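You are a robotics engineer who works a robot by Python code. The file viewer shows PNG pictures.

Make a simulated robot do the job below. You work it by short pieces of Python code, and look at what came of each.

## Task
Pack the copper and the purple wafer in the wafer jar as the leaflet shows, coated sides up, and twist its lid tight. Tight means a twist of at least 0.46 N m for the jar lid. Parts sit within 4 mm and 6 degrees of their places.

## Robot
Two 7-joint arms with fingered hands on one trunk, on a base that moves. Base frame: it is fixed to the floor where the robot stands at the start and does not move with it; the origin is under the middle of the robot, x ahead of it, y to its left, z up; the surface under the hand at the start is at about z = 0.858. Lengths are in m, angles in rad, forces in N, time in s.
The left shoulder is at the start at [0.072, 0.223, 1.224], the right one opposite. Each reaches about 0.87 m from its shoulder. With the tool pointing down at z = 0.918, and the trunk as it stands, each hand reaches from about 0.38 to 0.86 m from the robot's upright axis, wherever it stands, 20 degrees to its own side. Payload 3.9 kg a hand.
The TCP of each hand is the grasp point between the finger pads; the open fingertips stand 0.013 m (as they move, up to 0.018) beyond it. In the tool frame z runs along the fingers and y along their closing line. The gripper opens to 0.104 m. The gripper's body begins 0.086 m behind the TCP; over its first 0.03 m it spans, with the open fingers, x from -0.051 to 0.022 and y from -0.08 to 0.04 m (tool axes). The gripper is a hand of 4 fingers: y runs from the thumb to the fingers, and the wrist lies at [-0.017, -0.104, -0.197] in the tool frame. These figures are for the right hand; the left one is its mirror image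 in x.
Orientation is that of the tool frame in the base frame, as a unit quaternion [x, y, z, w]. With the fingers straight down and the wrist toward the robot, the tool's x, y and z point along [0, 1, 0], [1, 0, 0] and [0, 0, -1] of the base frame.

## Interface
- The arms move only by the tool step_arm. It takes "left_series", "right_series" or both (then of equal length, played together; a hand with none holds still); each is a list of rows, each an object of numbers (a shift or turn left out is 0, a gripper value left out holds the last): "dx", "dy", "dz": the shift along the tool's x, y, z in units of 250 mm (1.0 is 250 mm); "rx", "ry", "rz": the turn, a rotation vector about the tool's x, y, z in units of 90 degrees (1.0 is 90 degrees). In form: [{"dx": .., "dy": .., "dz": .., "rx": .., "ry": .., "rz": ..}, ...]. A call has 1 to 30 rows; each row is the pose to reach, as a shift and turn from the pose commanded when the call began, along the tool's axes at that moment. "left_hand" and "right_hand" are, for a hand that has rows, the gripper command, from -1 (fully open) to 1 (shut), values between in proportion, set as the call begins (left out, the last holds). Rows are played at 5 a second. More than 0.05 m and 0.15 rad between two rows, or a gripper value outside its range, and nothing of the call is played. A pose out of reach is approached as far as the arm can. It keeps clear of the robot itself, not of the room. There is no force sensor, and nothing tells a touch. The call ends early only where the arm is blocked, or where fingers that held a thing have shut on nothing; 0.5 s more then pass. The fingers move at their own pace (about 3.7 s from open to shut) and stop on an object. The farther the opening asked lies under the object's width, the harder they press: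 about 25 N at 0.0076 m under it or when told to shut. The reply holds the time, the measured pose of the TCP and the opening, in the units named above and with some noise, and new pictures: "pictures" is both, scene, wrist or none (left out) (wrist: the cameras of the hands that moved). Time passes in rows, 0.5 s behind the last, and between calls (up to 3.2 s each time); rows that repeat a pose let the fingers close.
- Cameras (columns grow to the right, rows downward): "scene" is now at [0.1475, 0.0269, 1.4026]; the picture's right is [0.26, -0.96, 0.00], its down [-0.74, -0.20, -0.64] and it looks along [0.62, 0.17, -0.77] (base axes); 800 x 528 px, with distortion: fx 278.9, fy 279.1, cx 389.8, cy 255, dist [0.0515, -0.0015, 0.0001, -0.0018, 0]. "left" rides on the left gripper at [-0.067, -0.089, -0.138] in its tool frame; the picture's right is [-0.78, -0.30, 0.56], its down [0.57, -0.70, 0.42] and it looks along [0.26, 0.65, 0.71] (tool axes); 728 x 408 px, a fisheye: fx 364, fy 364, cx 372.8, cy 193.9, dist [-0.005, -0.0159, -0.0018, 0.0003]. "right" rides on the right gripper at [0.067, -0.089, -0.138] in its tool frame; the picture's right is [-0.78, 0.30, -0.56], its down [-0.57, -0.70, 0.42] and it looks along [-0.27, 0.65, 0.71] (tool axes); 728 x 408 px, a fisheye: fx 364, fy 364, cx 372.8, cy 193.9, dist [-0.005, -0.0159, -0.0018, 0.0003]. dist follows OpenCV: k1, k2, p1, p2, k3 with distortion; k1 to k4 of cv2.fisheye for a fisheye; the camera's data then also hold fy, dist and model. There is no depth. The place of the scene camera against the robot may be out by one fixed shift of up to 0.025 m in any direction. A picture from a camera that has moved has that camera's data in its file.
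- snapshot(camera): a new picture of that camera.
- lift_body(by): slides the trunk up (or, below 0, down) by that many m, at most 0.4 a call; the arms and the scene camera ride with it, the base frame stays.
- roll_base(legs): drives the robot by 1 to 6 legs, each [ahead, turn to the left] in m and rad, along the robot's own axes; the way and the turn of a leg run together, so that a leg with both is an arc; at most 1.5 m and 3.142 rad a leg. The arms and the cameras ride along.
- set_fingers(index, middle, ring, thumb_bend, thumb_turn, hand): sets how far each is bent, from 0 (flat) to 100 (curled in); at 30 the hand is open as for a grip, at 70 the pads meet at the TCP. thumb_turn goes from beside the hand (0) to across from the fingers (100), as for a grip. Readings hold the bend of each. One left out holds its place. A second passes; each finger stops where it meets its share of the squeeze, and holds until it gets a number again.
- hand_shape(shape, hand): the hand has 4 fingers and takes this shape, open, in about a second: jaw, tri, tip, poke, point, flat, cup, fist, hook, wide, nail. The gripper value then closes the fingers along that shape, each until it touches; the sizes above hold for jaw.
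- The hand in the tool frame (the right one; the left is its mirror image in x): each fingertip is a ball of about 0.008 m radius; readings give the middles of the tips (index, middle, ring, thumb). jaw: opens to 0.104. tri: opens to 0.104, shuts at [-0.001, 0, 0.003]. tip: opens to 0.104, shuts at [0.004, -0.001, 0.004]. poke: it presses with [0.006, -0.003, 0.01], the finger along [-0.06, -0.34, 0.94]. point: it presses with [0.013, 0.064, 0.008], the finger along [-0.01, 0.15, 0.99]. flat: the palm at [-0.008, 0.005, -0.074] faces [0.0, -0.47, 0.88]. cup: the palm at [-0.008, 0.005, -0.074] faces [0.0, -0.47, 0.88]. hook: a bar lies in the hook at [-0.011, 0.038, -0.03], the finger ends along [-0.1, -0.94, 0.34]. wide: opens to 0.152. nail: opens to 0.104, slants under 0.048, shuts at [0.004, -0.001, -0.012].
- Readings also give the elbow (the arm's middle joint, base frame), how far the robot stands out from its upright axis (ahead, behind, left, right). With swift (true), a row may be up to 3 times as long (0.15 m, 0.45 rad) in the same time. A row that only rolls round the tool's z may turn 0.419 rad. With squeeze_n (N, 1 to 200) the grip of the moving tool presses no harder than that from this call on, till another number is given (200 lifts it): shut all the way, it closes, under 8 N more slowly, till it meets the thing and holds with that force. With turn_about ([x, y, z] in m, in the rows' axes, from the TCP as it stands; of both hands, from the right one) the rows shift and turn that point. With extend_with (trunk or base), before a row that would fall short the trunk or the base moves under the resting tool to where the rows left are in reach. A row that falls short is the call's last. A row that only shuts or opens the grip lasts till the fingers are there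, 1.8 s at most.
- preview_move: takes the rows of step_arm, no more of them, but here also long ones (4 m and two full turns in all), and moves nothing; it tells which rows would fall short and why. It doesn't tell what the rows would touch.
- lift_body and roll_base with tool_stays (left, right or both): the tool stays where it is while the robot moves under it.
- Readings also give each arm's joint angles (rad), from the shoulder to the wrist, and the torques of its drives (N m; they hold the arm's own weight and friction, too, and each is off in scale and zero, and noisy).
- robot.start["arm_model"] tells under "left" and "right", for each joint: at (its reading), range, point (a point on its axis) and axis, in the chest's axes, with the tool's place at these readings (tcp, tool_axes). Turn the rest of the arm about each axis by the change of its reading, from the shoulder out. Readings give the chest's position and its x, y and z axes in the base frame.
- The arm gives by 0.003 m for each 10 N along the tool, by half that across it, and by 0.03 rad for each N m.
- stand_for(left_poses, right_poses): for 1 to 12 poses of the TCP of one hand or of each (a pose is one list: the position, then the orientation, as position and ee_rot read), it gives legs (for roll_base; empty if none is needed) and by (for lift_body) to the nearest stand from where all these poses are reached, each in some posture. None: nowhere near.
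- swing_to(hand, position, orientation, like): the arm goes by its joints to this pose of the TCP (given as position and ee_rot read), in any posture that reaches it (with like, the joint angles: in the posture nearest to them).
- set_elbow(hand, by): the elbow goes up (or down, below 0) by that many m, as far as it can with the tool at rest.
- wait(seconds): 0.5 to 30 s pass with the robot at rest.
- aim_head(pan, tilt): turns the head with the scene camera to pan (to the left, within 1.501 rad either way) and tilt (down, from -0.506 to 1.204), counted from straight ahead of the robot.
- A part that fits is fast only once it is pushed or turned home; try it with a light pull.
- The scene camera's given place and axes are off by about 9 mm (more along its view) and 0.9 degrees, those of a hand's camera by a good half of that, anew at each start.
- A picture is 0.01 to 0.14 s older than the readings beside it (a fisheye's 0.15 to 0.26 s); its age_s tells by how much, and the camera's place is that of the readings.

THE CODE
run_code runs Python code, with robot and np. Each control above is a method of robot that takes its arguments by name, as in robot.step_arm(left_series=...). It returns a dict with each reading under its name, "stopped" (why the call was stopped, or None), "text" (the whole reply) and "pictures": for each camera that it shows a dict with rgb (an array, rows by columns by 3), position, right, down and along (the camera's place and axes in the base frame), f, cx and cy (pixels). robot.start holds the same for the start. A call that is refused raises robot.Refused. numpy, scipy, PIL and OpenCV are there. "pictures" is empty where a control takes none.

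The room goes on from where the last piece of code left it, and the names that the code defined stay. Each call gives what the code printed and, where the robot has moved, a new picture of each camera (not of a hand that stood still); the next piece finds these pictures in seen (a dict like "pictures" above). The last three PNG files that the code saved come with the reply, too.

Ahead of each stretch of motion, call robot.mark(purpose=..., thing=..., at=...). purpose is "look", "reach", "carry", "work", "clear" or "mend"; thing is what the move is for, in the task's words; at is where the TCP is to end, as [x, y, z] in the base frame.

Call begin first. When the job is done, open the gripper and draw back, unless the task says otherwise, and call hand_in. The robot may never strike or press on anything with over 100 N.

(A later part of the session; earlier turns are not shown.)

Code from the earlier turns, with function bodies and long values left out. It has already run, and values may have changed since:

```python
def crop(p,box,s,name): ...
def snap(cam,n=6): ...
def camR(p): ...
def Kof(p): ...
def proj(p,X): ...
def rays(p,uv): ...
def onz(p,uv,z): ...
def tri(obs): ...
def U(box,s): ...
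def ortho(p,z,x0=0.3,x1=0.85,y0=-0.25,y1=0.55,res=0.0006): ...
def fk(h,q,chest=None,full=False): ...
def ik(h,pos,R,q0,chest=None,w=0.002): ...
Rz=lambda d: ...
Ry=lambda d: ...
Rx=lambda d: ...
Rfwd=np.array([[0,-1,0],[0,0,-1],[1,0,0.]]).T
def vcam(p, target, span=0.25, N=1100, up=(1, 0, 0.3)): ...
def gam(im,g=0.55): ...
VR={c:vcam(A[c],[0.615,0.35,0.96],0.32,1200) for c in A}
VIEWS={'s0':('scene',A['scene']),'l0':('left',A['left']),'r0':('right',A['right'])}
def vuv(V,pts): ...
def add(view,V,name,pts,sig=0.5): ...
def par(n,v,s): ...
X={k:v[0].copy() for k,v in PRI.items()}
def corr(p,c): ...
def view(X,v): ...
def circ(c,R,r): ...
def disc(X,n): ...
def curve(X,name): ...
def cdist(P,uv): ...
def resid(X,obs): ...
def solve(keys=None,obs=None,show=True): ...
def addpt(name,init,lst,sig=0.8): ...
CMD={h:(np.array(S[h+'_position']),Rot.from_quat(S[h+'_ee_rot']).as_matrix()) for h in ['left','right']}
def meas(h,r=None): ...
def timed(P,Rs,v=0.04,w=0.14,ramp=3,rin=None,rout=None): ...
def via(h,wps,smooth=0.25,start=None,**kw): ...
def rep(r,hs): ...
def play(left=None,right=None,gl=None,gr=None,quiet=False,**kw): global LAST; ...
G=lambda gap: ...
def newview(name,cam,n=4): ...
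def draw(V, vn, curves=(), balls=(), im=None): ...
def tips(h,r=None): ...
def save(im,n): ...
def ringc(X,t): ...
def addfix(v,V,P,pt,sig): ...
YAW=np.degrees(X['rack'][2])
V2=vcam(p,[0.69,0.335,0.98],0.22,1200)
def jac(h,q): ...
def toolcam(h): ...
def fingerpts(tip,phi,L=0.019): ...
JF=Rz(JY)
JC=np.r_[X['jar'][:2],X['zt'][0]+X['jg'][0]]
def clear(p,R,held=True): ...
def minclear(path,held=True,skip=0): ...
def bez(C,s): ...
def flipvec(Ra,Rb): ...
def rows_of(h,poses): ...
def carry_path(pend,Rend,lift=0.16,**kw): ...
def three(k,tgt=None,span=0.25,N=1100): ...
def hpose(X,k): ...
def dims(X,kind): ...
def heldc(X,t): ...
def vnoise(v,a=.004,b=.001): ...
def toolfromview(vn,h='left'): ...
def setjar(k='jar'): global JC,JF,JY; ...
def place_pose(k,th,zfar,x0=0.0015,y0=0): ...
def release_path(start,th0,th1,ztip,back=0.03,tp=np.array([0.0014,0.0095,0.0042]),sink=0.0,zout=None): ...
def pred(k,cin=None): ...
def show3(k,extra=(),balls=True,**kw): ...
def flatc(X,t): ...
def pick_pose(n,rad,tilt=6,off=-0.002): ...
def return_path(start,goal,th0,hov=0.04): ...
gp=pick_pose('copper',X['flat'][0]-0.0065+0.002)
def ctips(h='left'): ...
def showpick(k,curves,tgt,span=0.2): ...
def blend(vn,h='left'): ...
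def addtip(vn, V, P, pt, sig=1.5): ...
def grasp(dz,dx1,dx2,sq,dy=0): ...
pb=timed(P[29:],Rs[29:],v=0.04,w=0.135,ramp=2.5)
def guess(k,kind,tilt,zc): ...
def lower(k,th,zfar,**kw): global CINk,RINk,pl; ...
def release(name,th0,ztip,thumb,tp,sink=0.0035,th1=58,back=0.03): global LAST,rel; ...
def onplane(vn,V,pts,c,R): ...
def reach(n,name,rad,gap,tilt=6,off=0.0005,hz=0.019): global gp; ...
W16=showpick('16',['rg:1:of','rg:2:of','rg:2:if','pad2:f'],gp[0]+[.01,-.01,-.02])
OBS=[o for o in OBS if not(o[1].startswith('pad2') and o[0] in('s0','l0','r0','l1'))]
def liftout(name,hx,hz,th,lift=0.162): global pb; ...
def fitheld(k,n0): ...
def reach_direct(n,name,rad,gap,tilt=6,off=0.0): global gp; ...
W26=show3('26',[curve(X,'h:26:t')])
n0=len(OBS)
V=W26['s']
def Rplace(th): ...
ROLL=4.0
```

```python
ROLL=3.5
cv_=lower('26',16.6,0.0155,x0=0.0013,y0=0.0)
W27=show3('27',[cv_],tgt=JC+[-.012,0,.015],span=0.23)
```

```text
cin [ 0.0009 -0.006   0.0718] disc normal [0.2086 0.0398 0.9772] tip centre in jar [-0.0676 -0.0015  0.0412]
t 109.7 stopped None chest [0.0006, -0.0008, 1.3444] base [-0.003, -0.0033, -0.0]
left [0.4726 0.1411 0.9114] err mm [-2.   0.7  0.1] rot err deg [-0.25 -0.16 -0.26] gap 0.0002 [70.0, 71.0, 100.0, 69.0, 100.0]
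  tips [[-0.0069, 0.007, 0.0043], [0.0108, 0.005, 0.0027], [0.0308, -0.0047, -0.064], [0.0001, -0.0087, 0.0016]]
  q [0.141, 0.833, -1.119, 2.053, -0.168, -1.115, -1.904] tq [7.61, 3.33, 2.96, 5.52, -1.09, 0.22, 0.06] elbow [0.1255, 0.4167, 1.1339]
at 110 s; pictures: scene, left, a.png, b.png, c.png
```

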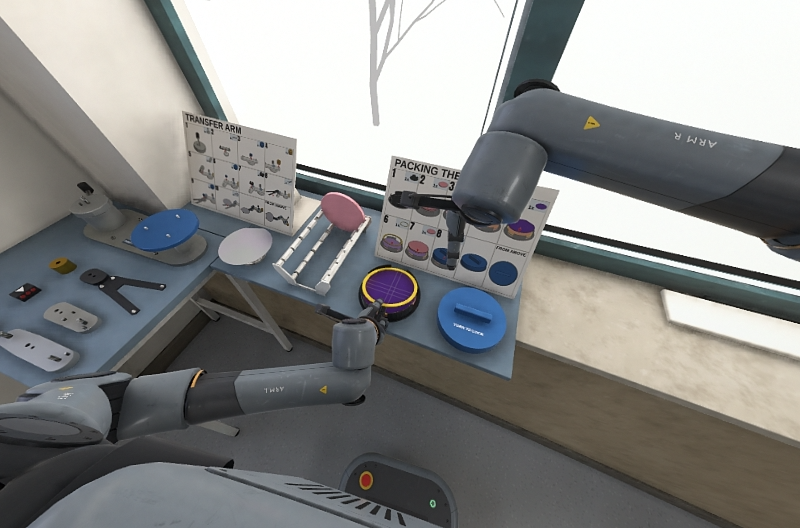

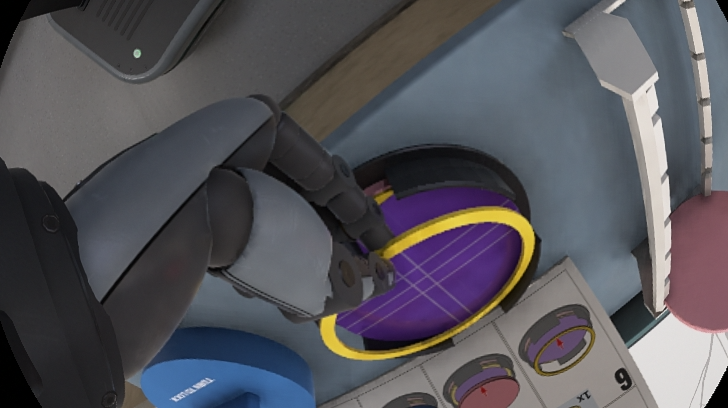

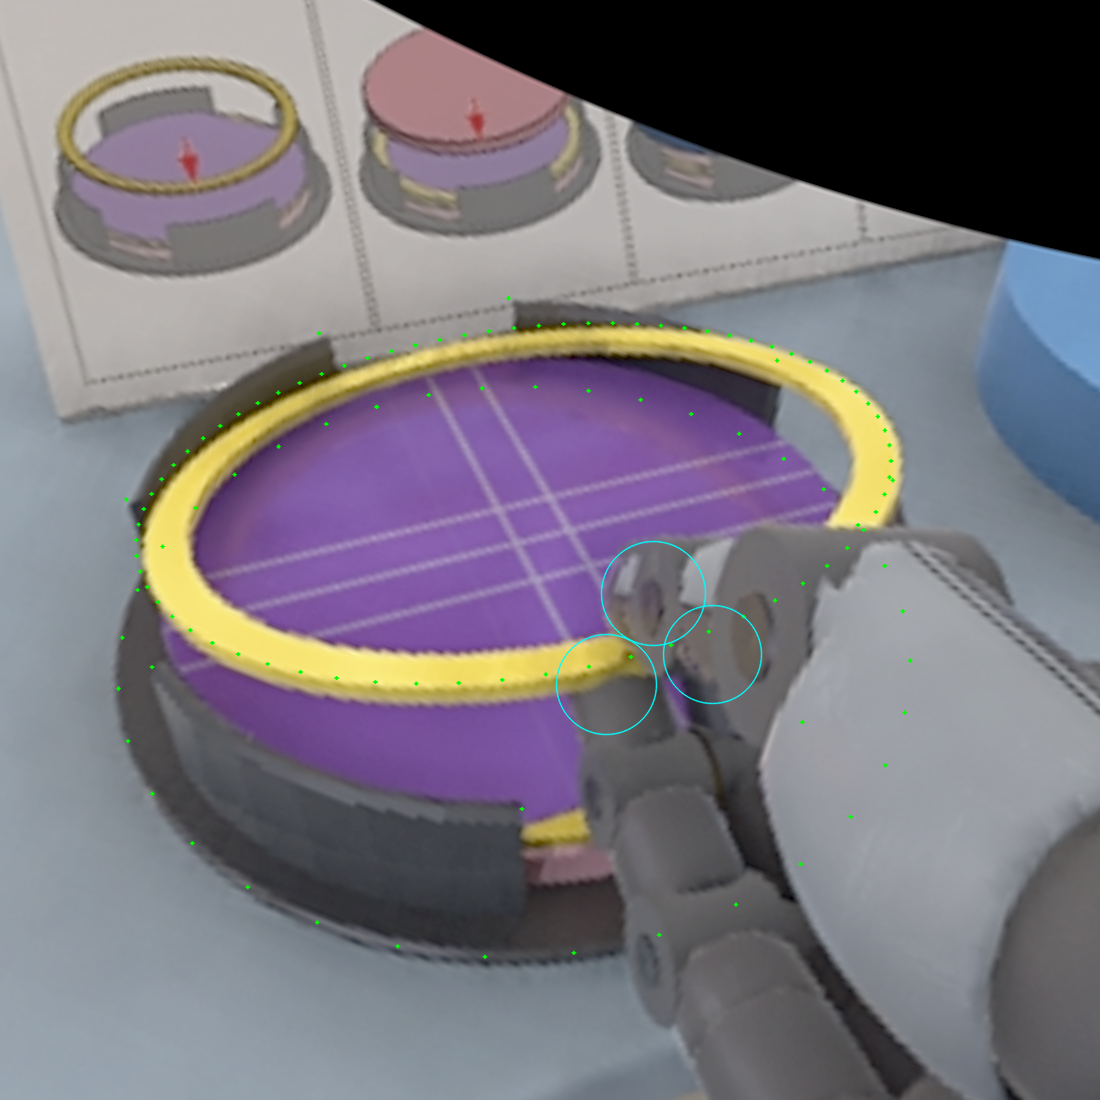

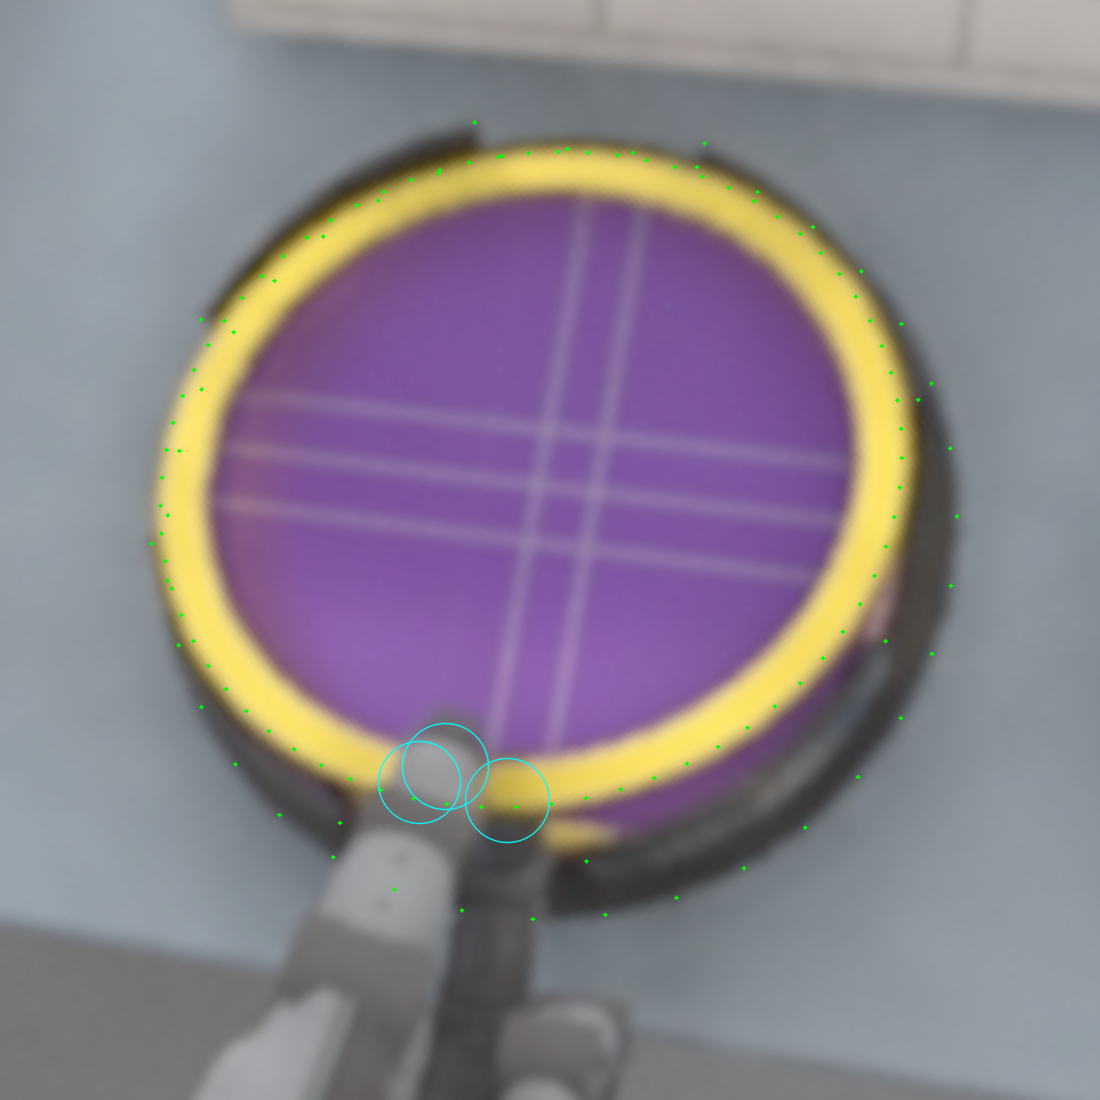

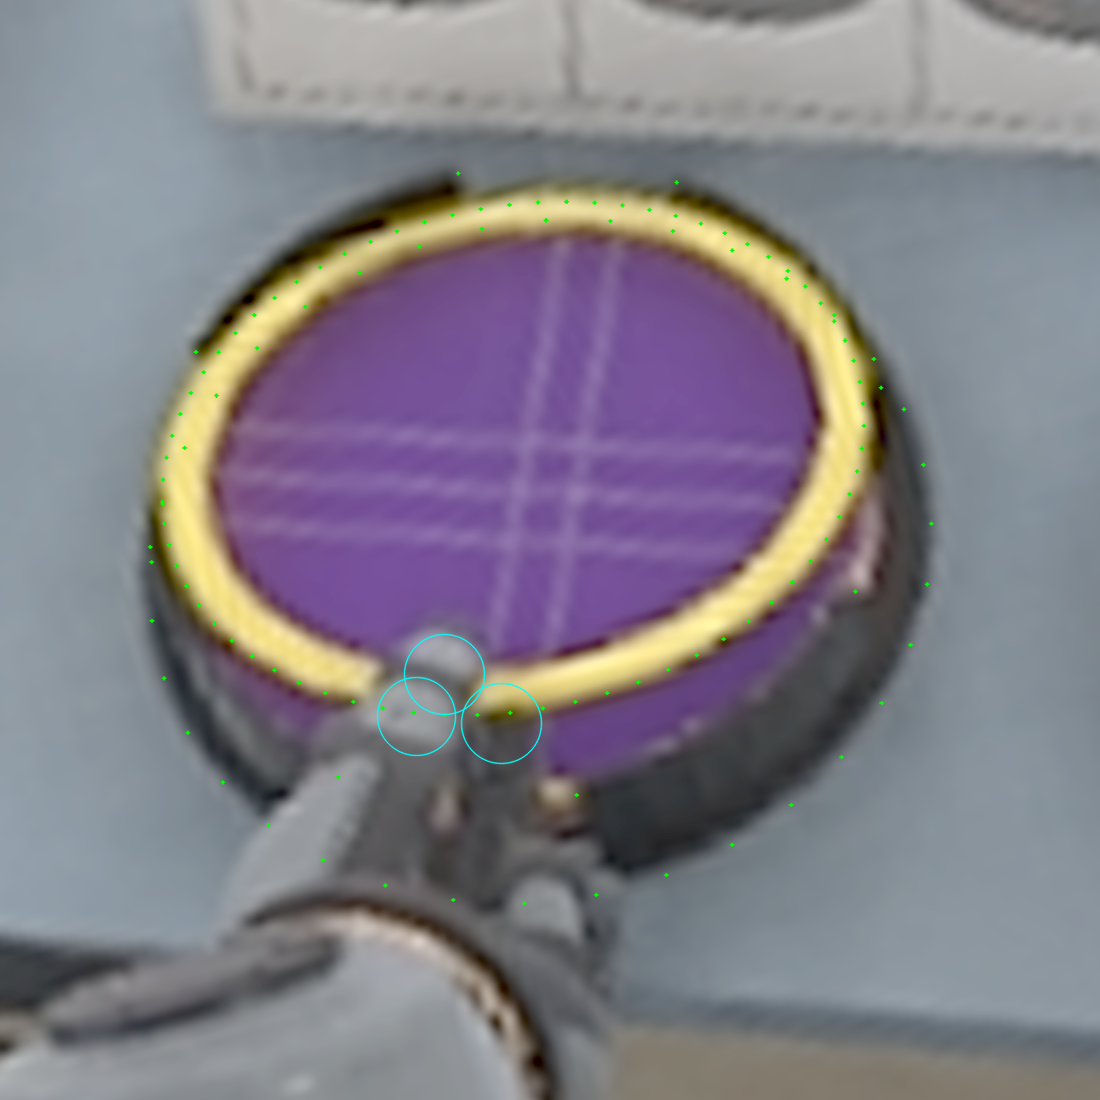

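```python
def Rplace(th): return JF@Rx(ROLL*np.clip((58-th)/(58-16.6),0,1))@Ry(th)@Rfwd
r=release('spacer ring',16.6,0.0258,47,[0.002,0.0062,0.0034],sink=0.005,back=0.019)
ROLL=0.0
W28=show3('28',[circ(JC+[0,0,.0187],np.eye(3),.075)],tgt=JC+[-.012,0,.015],span=0.23)
```

```text
t 111.0 stopped None chest [0.0006, -0.0008, 1.3444] base [-0.003, -0.0033, -0.0]
left [0.4724 0.1413 0.9116] err mm [-2.2  0.9  0.3] rot err deg [-0.25 -0.16 -0.26] gap 0.0326 [70.0, 71.0, 100.0, 50.0, 100.0]
  tips [[-0.0069, 0.007, 0.0043], [0.0108, 0.005, 0.0027], [0.0308, -0.0047, -0.064], [0.0053, -0.0393, 0.0036]]
  q [0.14, 0.834, -1.119, 2.053, -0.168, -1.115, -1.904] tq [8.45, 3.02, 3.23, 5.24, -1.0, 0.13, 0.02] elbow [0.1255, 0.4167, 1.1339]
t 114.1 stopped None chest [0.0005, -0.0009, 1.3443] base [-0.003, -0.0033, -0.0]
left [0.4535 0.1424 0.8911] err mm [-2.2 -0.8  0.9] rot err deg [-0.07  0.25 -0.13] gap 0.0322 [70.0, 71.0, 100.0, 49.0, 100.0]
  tips [[-0.0069, 0.007, 0.0043], [0.0108, 0.005, 0.0027], [0.0308, -0.0047, -0.064], [0.0053, -0.0393, 0.0036]]
  q [0.412, 0.737, -0.951, 1.972, 0.826, -1.609, -2.194] tq [12.63, 3.18, 4.5, 4.21, -0.6, 0.0, 0.05] elbow [0.2045, 0.3929, 1.143]
at 114 s; pictures: scene, left, a.png, b.png, c.png
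```

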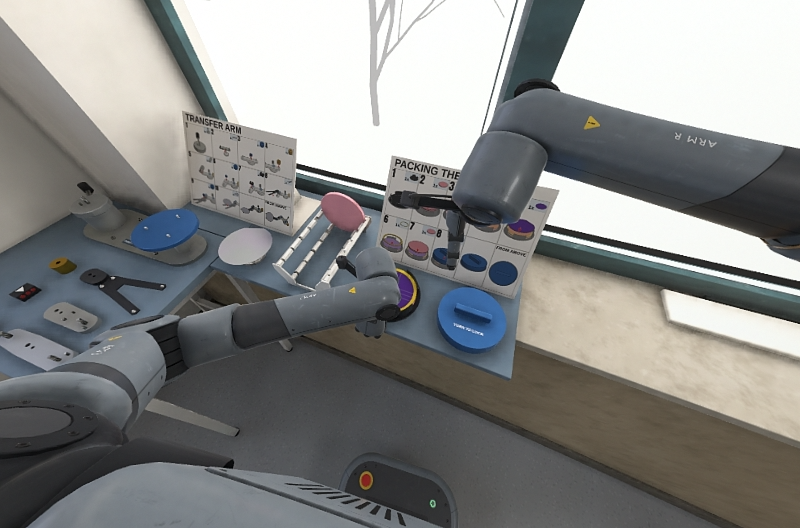

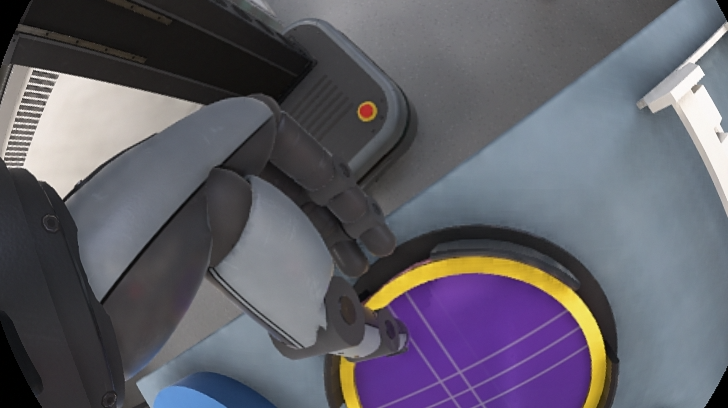

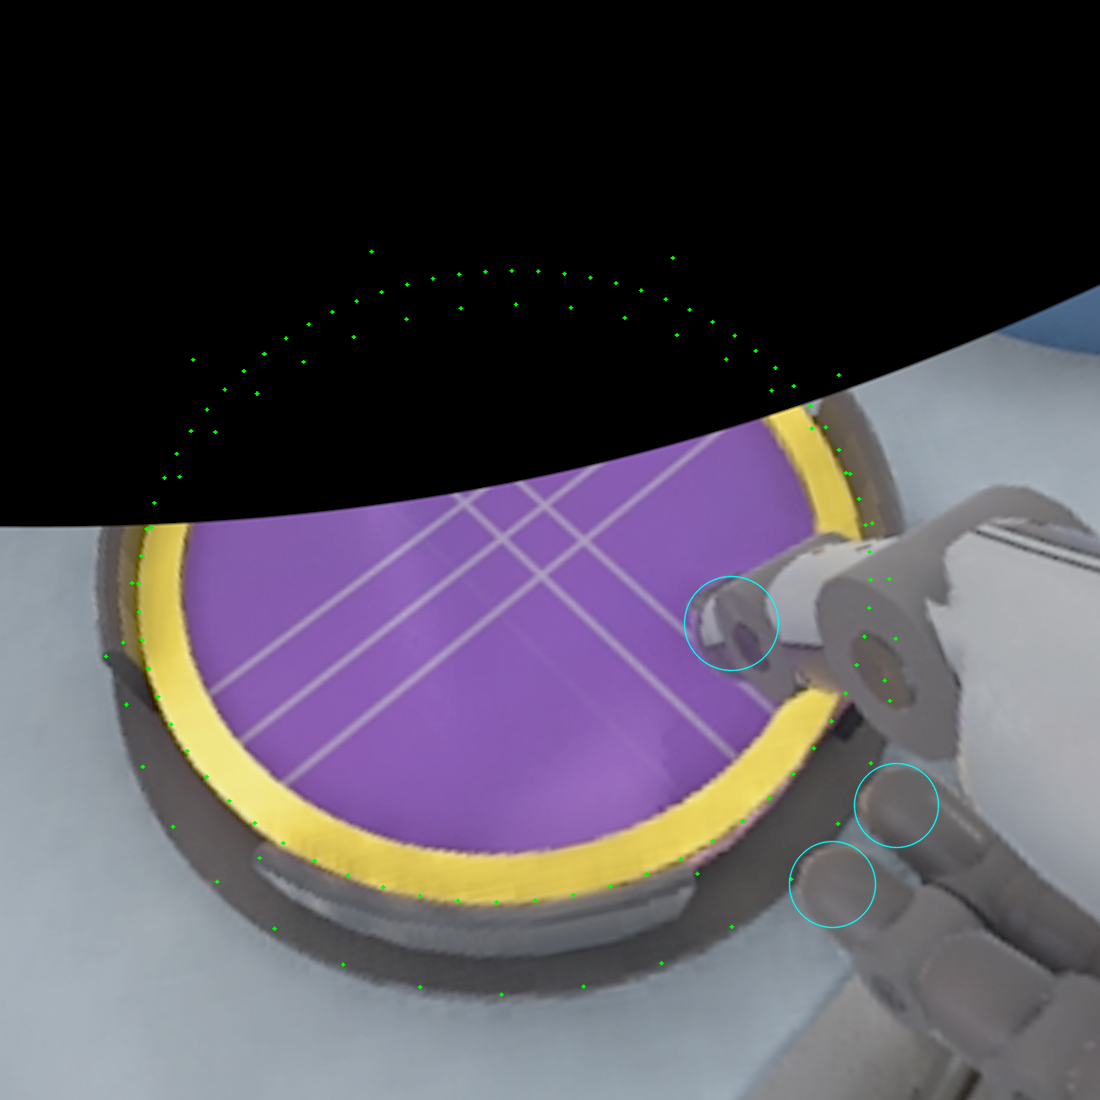

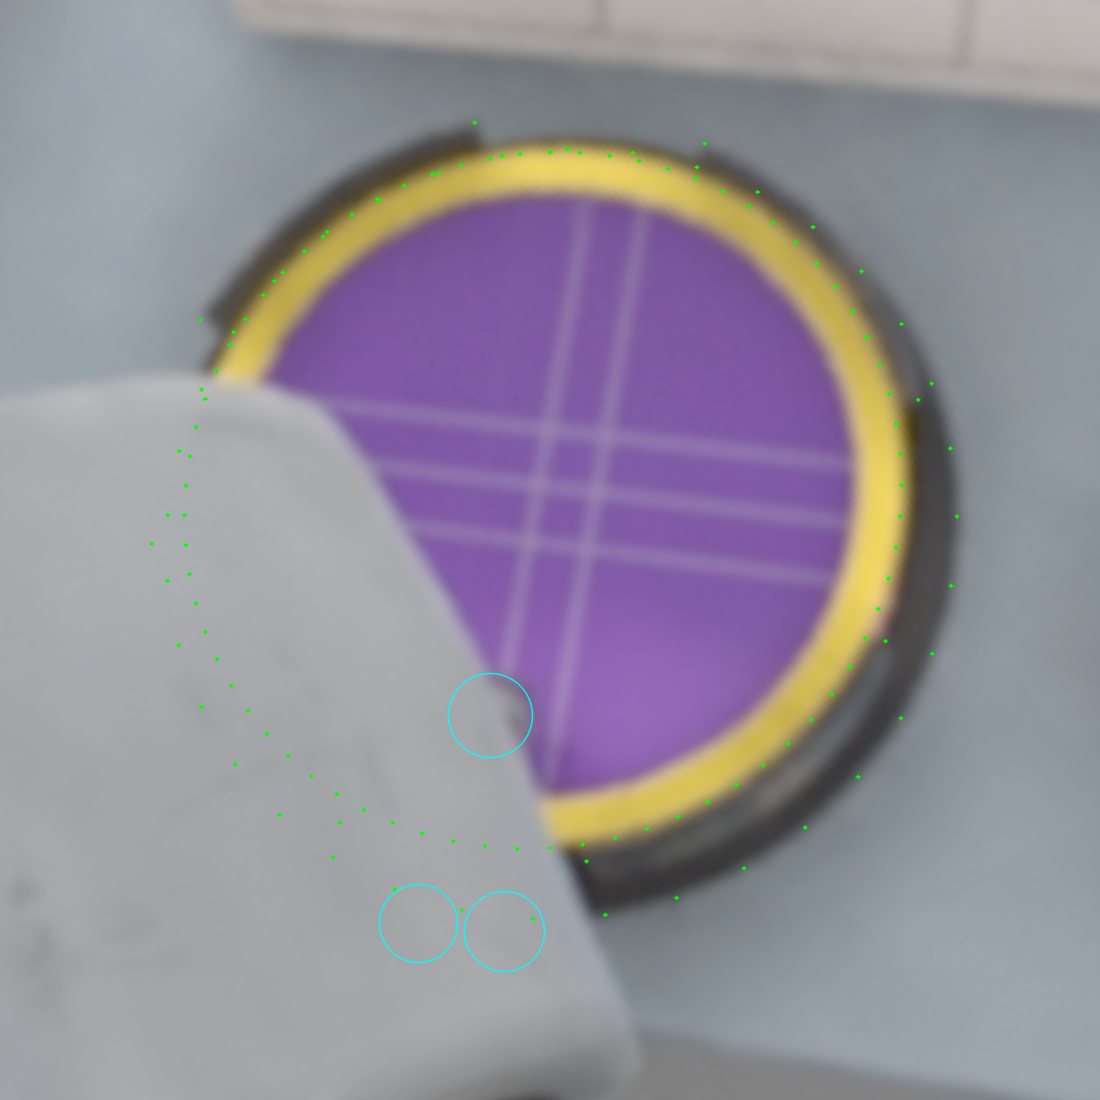

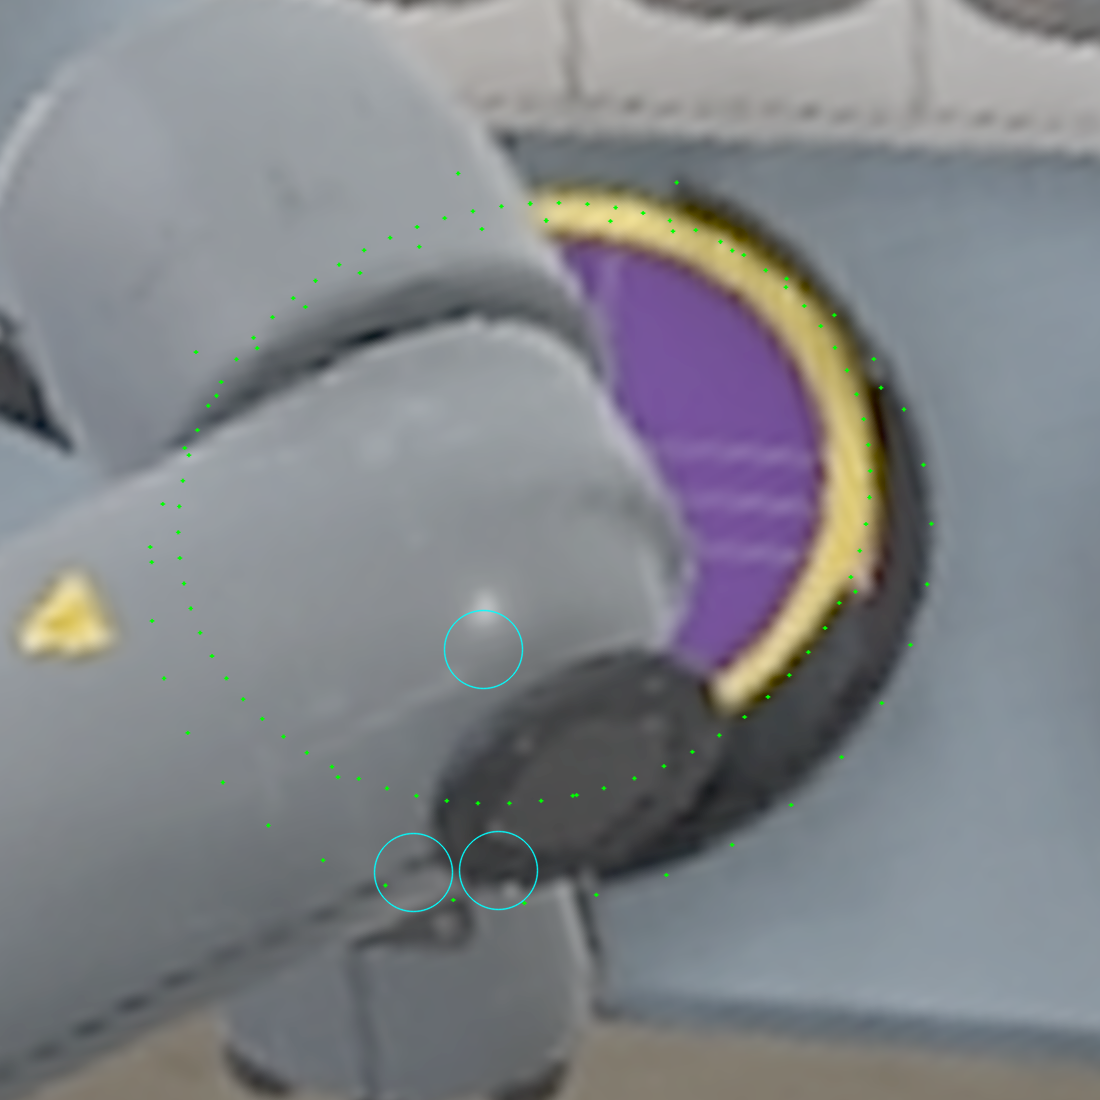

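```python
def plane_of(vn,V,pts):
    p=view(X,vn);v=rays(p,vuv(V,pts) if V is not None else np.array(pts,float));n=np.cross(v[0],v[1]);n/=np.linalg.norm(n);return n,n@p['position']
pls=[plane_of('l0',VR['left'],[(250,32),(1100,92)]),plane_of('l16',W16['l'],[(620,135),(1080,105)]),plane_of('l2',V2,[(700,143),(1180,114)])]
Mx=np.array([n for n,d in pls]+[[0,1,0]]);w=np.linalg.lstsq(Mx,np.array([d for n,d in pls]+[0.334]),rcond=None)[0];print('window frame top edge',w)
assert w[0]>0.82
r=reach_direct('pad2','pink pad',0.0707,0.024,tilt=1,off=0.0003)
W29=showpick('29',['pad2:f','pad2:b'],gp[0]+[.01,-.01,-.02]);blend('l29')
```

```text
window frame top edge [0.7584 0.334  1.0171]
Traceback (most recent call last):
  File "code57", line 6, in <module>
    assert w[0]>0.82
           ^^^^^^^^^
AssertionError
at 114 s; pictures: none, as the robot has not moved
```

```python
VW={vn:vcam(VIEWS[vn][1],[0.85,0.28,0.95],0.45,700,up=(0,0,1)) for vn in ['l4','l5','l21','l1']}
print({k:VIEWS[k][1]['position'] for k in VW})
save(np.vstack([np.hstack([gam(VW['l4']['rgb'],.7),gam(VW['l5']['rgb'],.7)]),np.hstack([gam(VW['l21']['rgb'],.7),gam(VW['l1']['rgb'],.7)])]),'a')
```

```text
{'l4': array([0.6049, 0.282 , 1.3146]), 'l5': array([0.3623, 0.2229, 1.05  ]), 'l21': array([0.4137, 0.3055, 1.1401]), 'l1': array([0.605 , 0.2835, 1.1966])}
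at 114 s; pictures: a.png
```

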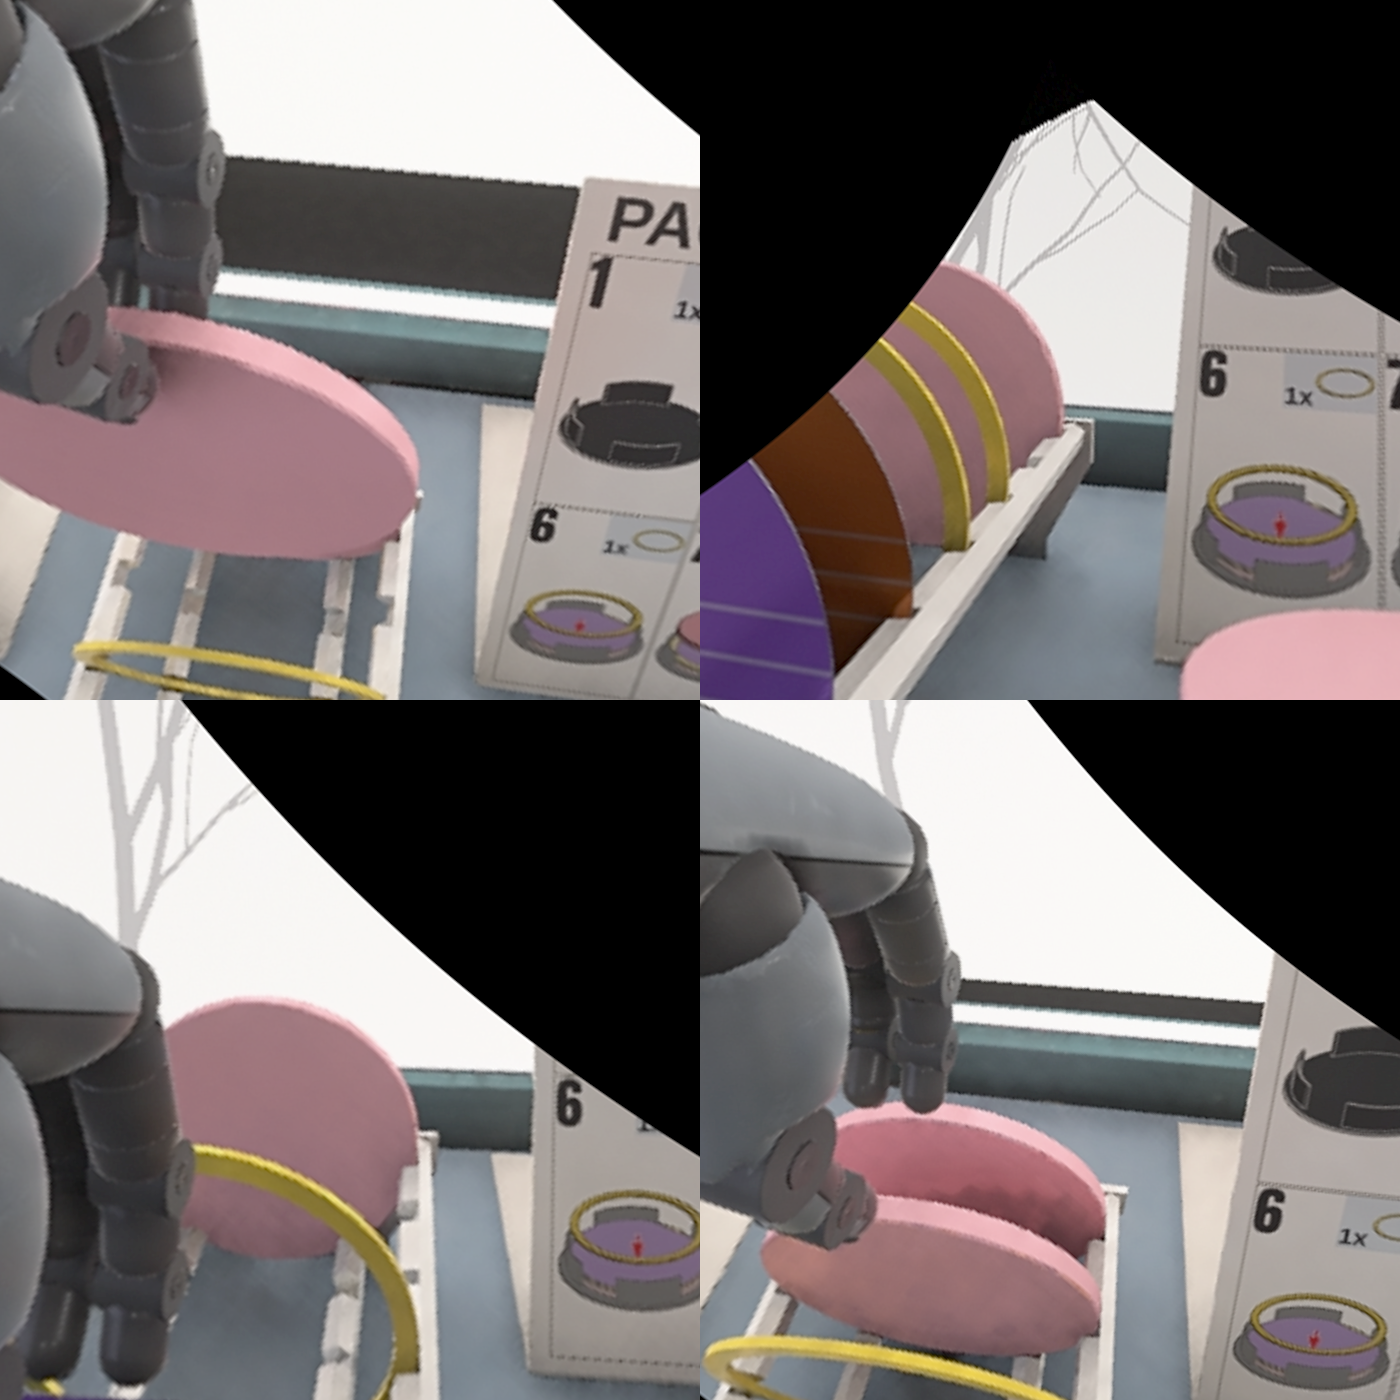

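```python
pls=[plane_of('l4',VW['l4'],[(230,295),(540,329)]),plane_of('l5',VW['l5'],[(372,405),(468,409)]),plane_of('l21',VW['l21'],[(420,368),(528,373)]),plane_of('l1',VW['l1'],[(270,325),(555,352)])]
Mx=np.array([n for n,d in pls]+[[0,1,0]]);w=np.linalg.lstsq(Mx,np.array([d for n,d in pls]+[0.25]),rcond=None)[0];print('window frame top edge',w)
print('leaflet top left',tri([(view(X,'l4'),vuv(VW['l4'],[(583,179)])[0]),(view(X,'s0'),np.array([391.5,108.5]))]))
assert w[0]>0.83
r=reach_direct('pad2','pink pad',0.0707,0.024,tilt=1,off=0.0003)
W29=showpick('29',['pad2:f','pad2:b'],gp[0]+[.01,-.01,-.02]);blend('l29')
```

```text
window frame top edge [0.9016 0.2501 0.9077]
leaflet top left (array([0.8106, 0.1917, 1.1227]), [array([0.2, 1. ]), array([ 0.2, -0.3])])
29 {'rack': (np.float64(0.098), 8), 'discs': (np.float64(0.02), 23), 'leaf': (np.float64(0.073), 19), 'leaf2': (np.float64(0.093), 23), 'right': (np.float64(0.047), 2), 'jar': (np.float64(0.028), 2)}
every row is in reach

t 120.2 stopped None chest [0.0006, -0.0008, 1.3439] base [-0.003, -0.0033, -0.0]
left [0.7438 0.3332 1.0184] err mm [-0.9  0.1  0.3] rot err deg [-0.17  0.12  0.03] gap 0.0227 [61.0, 60.0, 95.0, 61.0, 100.0]
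  tips [[-0.0092, 0.0196, 0.0037], [0.0111, 0.0205, 0.0043], [0.0301, -0.0074, -0.0539], [-0.0002, -0.0214, 0.0031]]
  q [0.742, 0.33, 0.08, 1.047, 0.374, -1.15, -0.154] tq [21.6, 6.45, 0.65, 6.59, -0.48, 0.7, 0.08] elbow [0.3011, 0.2899, 1.1671]
at 120 s; pictures: scene, left, a.png, b.png, c.png
```

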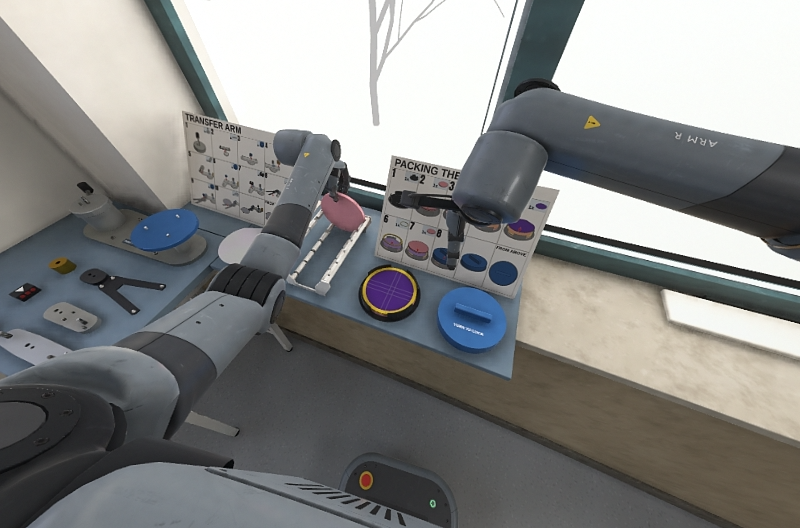

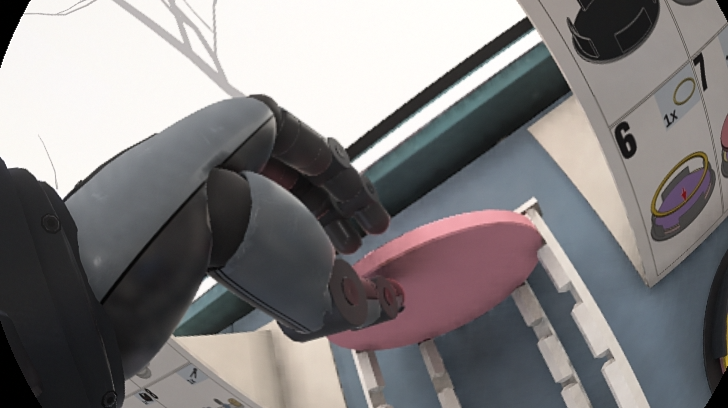

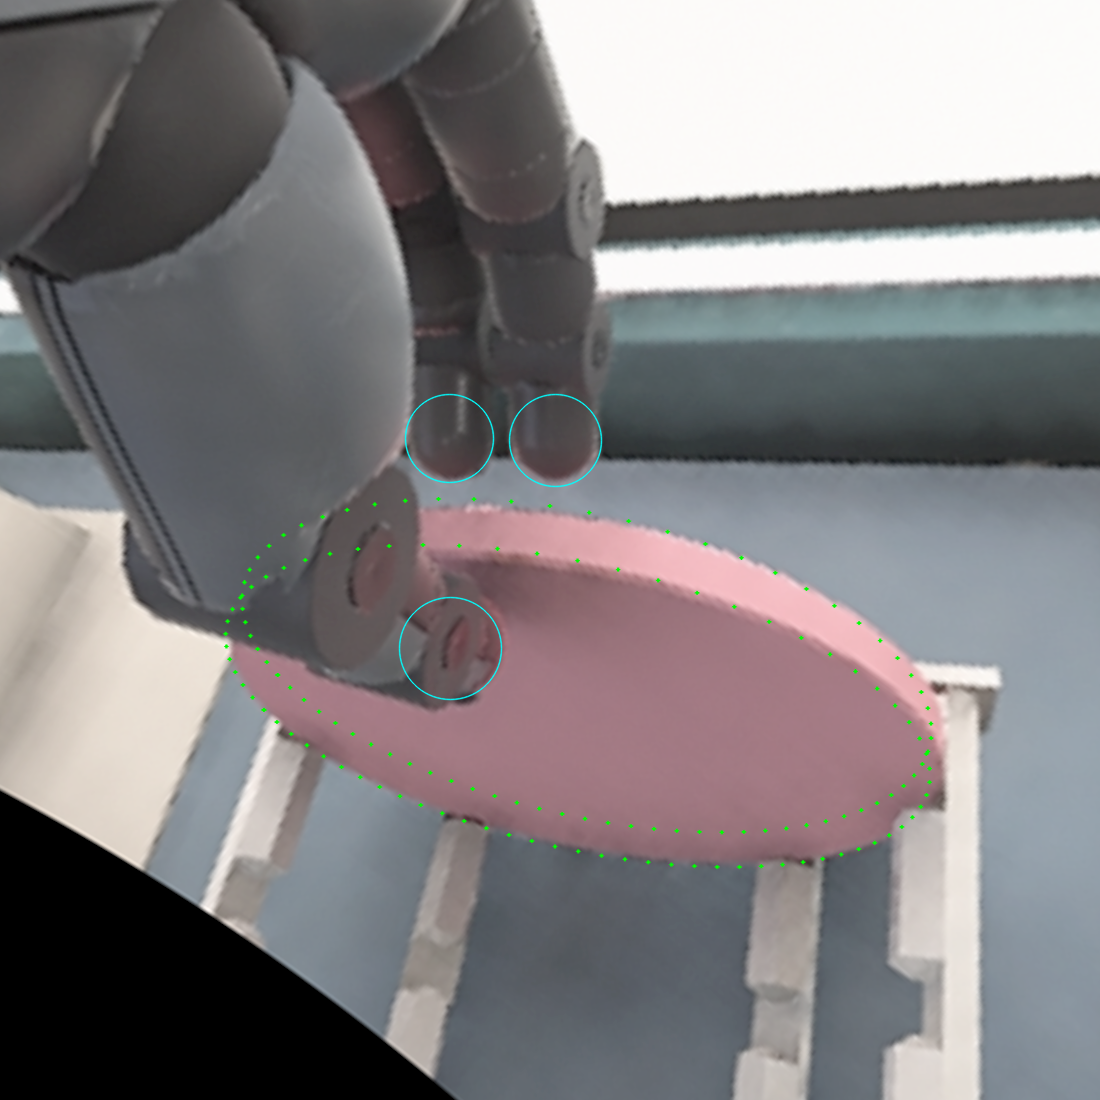

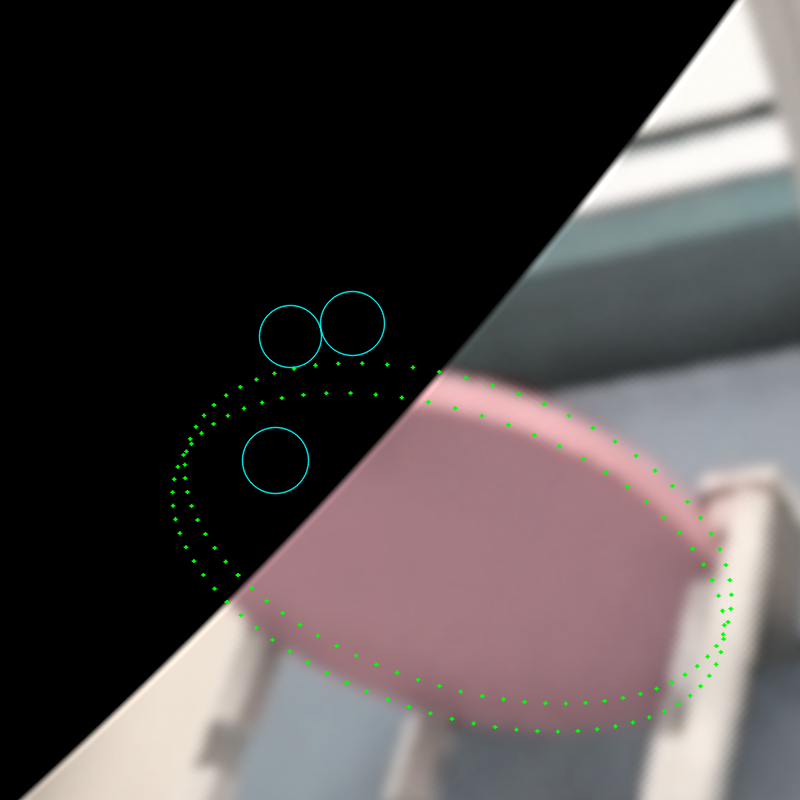

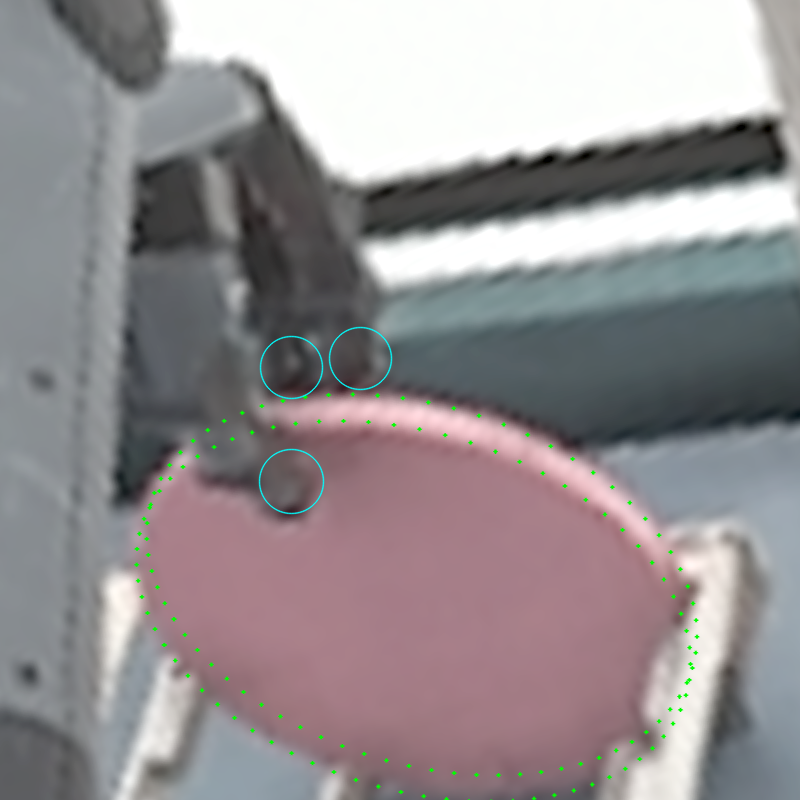

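```python
p,R=CMD['left'];b=(p+Rz(YAW)@[-.0005,0,-.0012],R)
r=play(left=[b]*4,gl=1,squeeze_n=14)
r=liftout('pink pad',-0.072,0.078,11,lift=0.115)
```

```text
t 121.5 stopped None chest [0.0007, -0.0009, 1.3439] base [-0.003, -0.0033, -0.0]
left [0.7442 0.3331 1.0173] err mm [-0.  -0.   0.4] rot err deg [-0.17  0.12  0.03] gap 0.0063 [68.0, 68.0, 95.0, 67.0, 100.0]
  tips [[-0.0081, 0.0102, 0.0046], [0.011, 0.0097, 0.004], [0.0299, -0.007, -0.0549], [0.0, -0.0118, 0.0022]]
  q [0.74, 0.328, 0.08, 1.051, 0.374, -1.15, -0.154] tq [21.6, 5.59, 0.9, 6.31, -0.5, 0.6, 0.09] elbow [0.3012, 0.2885, 1.1671]
8 26 {'rack': (np.float64(0.044), 22), 'discs': (np.float64(-0.005), 2), 'leaf': (np.float64(0.048), 25), 'leaf2': (np.float64(0.065), 2), 'right': (np.float64(0.057), 16), 'jar': (np.float64(0.009), 25)}
t 123.5 stopped None chest [0.0005, -0.0009, 1.3439] base [-0.003, -0.0033, -0.0]
left [0.7434 0.3326 1.1325] err mm [-0.8 -0.5  0.6] rot err deg [-0.26  0.04  0.03] gap 0.0053 [68.0, 68.0, 100.0, 68.0, 100.0]
  tips [[-0.0077, 0.0116, 0.0036], [0.011, 0.0097, 0.004], [0.0301, -0.0038, -0.0642], [0.0002, -0.0116, 0.0031]]
  q [0.85, 0.384, 0.105, 1.183, 0.386, -1.396, -0.103] tq [22.99, 6.61, 0.87, 5.98, -0.41, 0.63, 0.09] elbow [0.3192, 0.2942, 1.1976]
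at 123 s; pictures: scene, left
```

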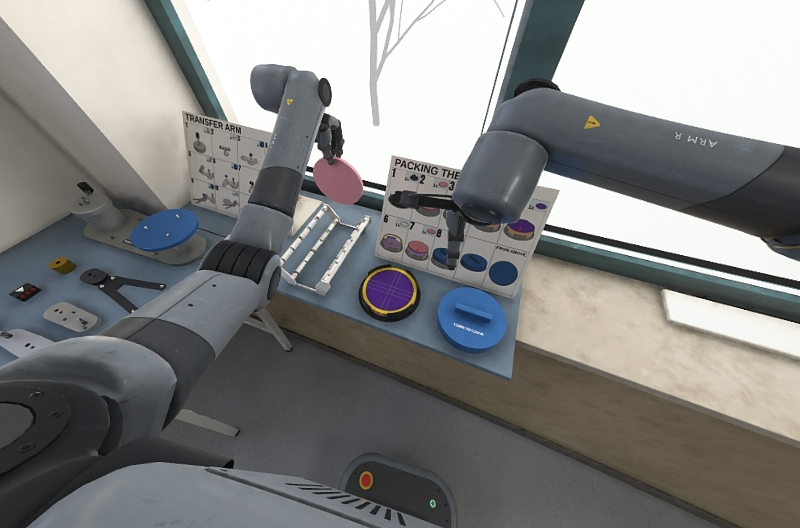

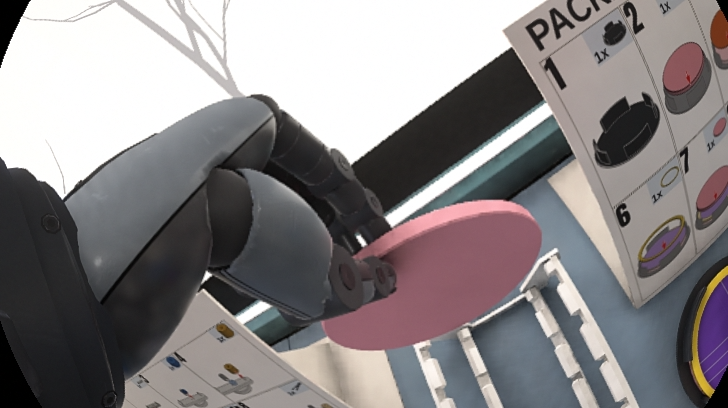

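```python
r=play(left=pb)
guess('30','pad',1,0.069)
W30=show3('30',[curve(X,'h:30:t')]);blend('l30')
```

```text
t 129.1 stopped None chest [0.0004, -0.0011, 1.3447] base [-0.003, -0.0033, -0.0]
left [0.4708 0.1399 0.9418] err mm [-1.  -0.8  0.6] rot err deg [-0.07 -0.01 -0.08] gap 0.0053 [69.0, 69.0, 100.0, 68.0, 100.0]
  tips [[-0.0074, 0.0107, 0.0035], [0.0105, 0.0088, 0.0021], [0.0301, -0.0038, -0.0642], [0.0002, -0.0116, 0.0031]]
  q [0.105, 0.899, -1.11, 2.124, -0.267, -1.049, -1.812] tq [7.27, 3.65, 3.37, 5.43, -0.95, 0.17, -0.02] elbow [0.1123, 0.4314, 1.1427]
at 129 s; pictures: scene, left, a.png, b.png, c.png
```

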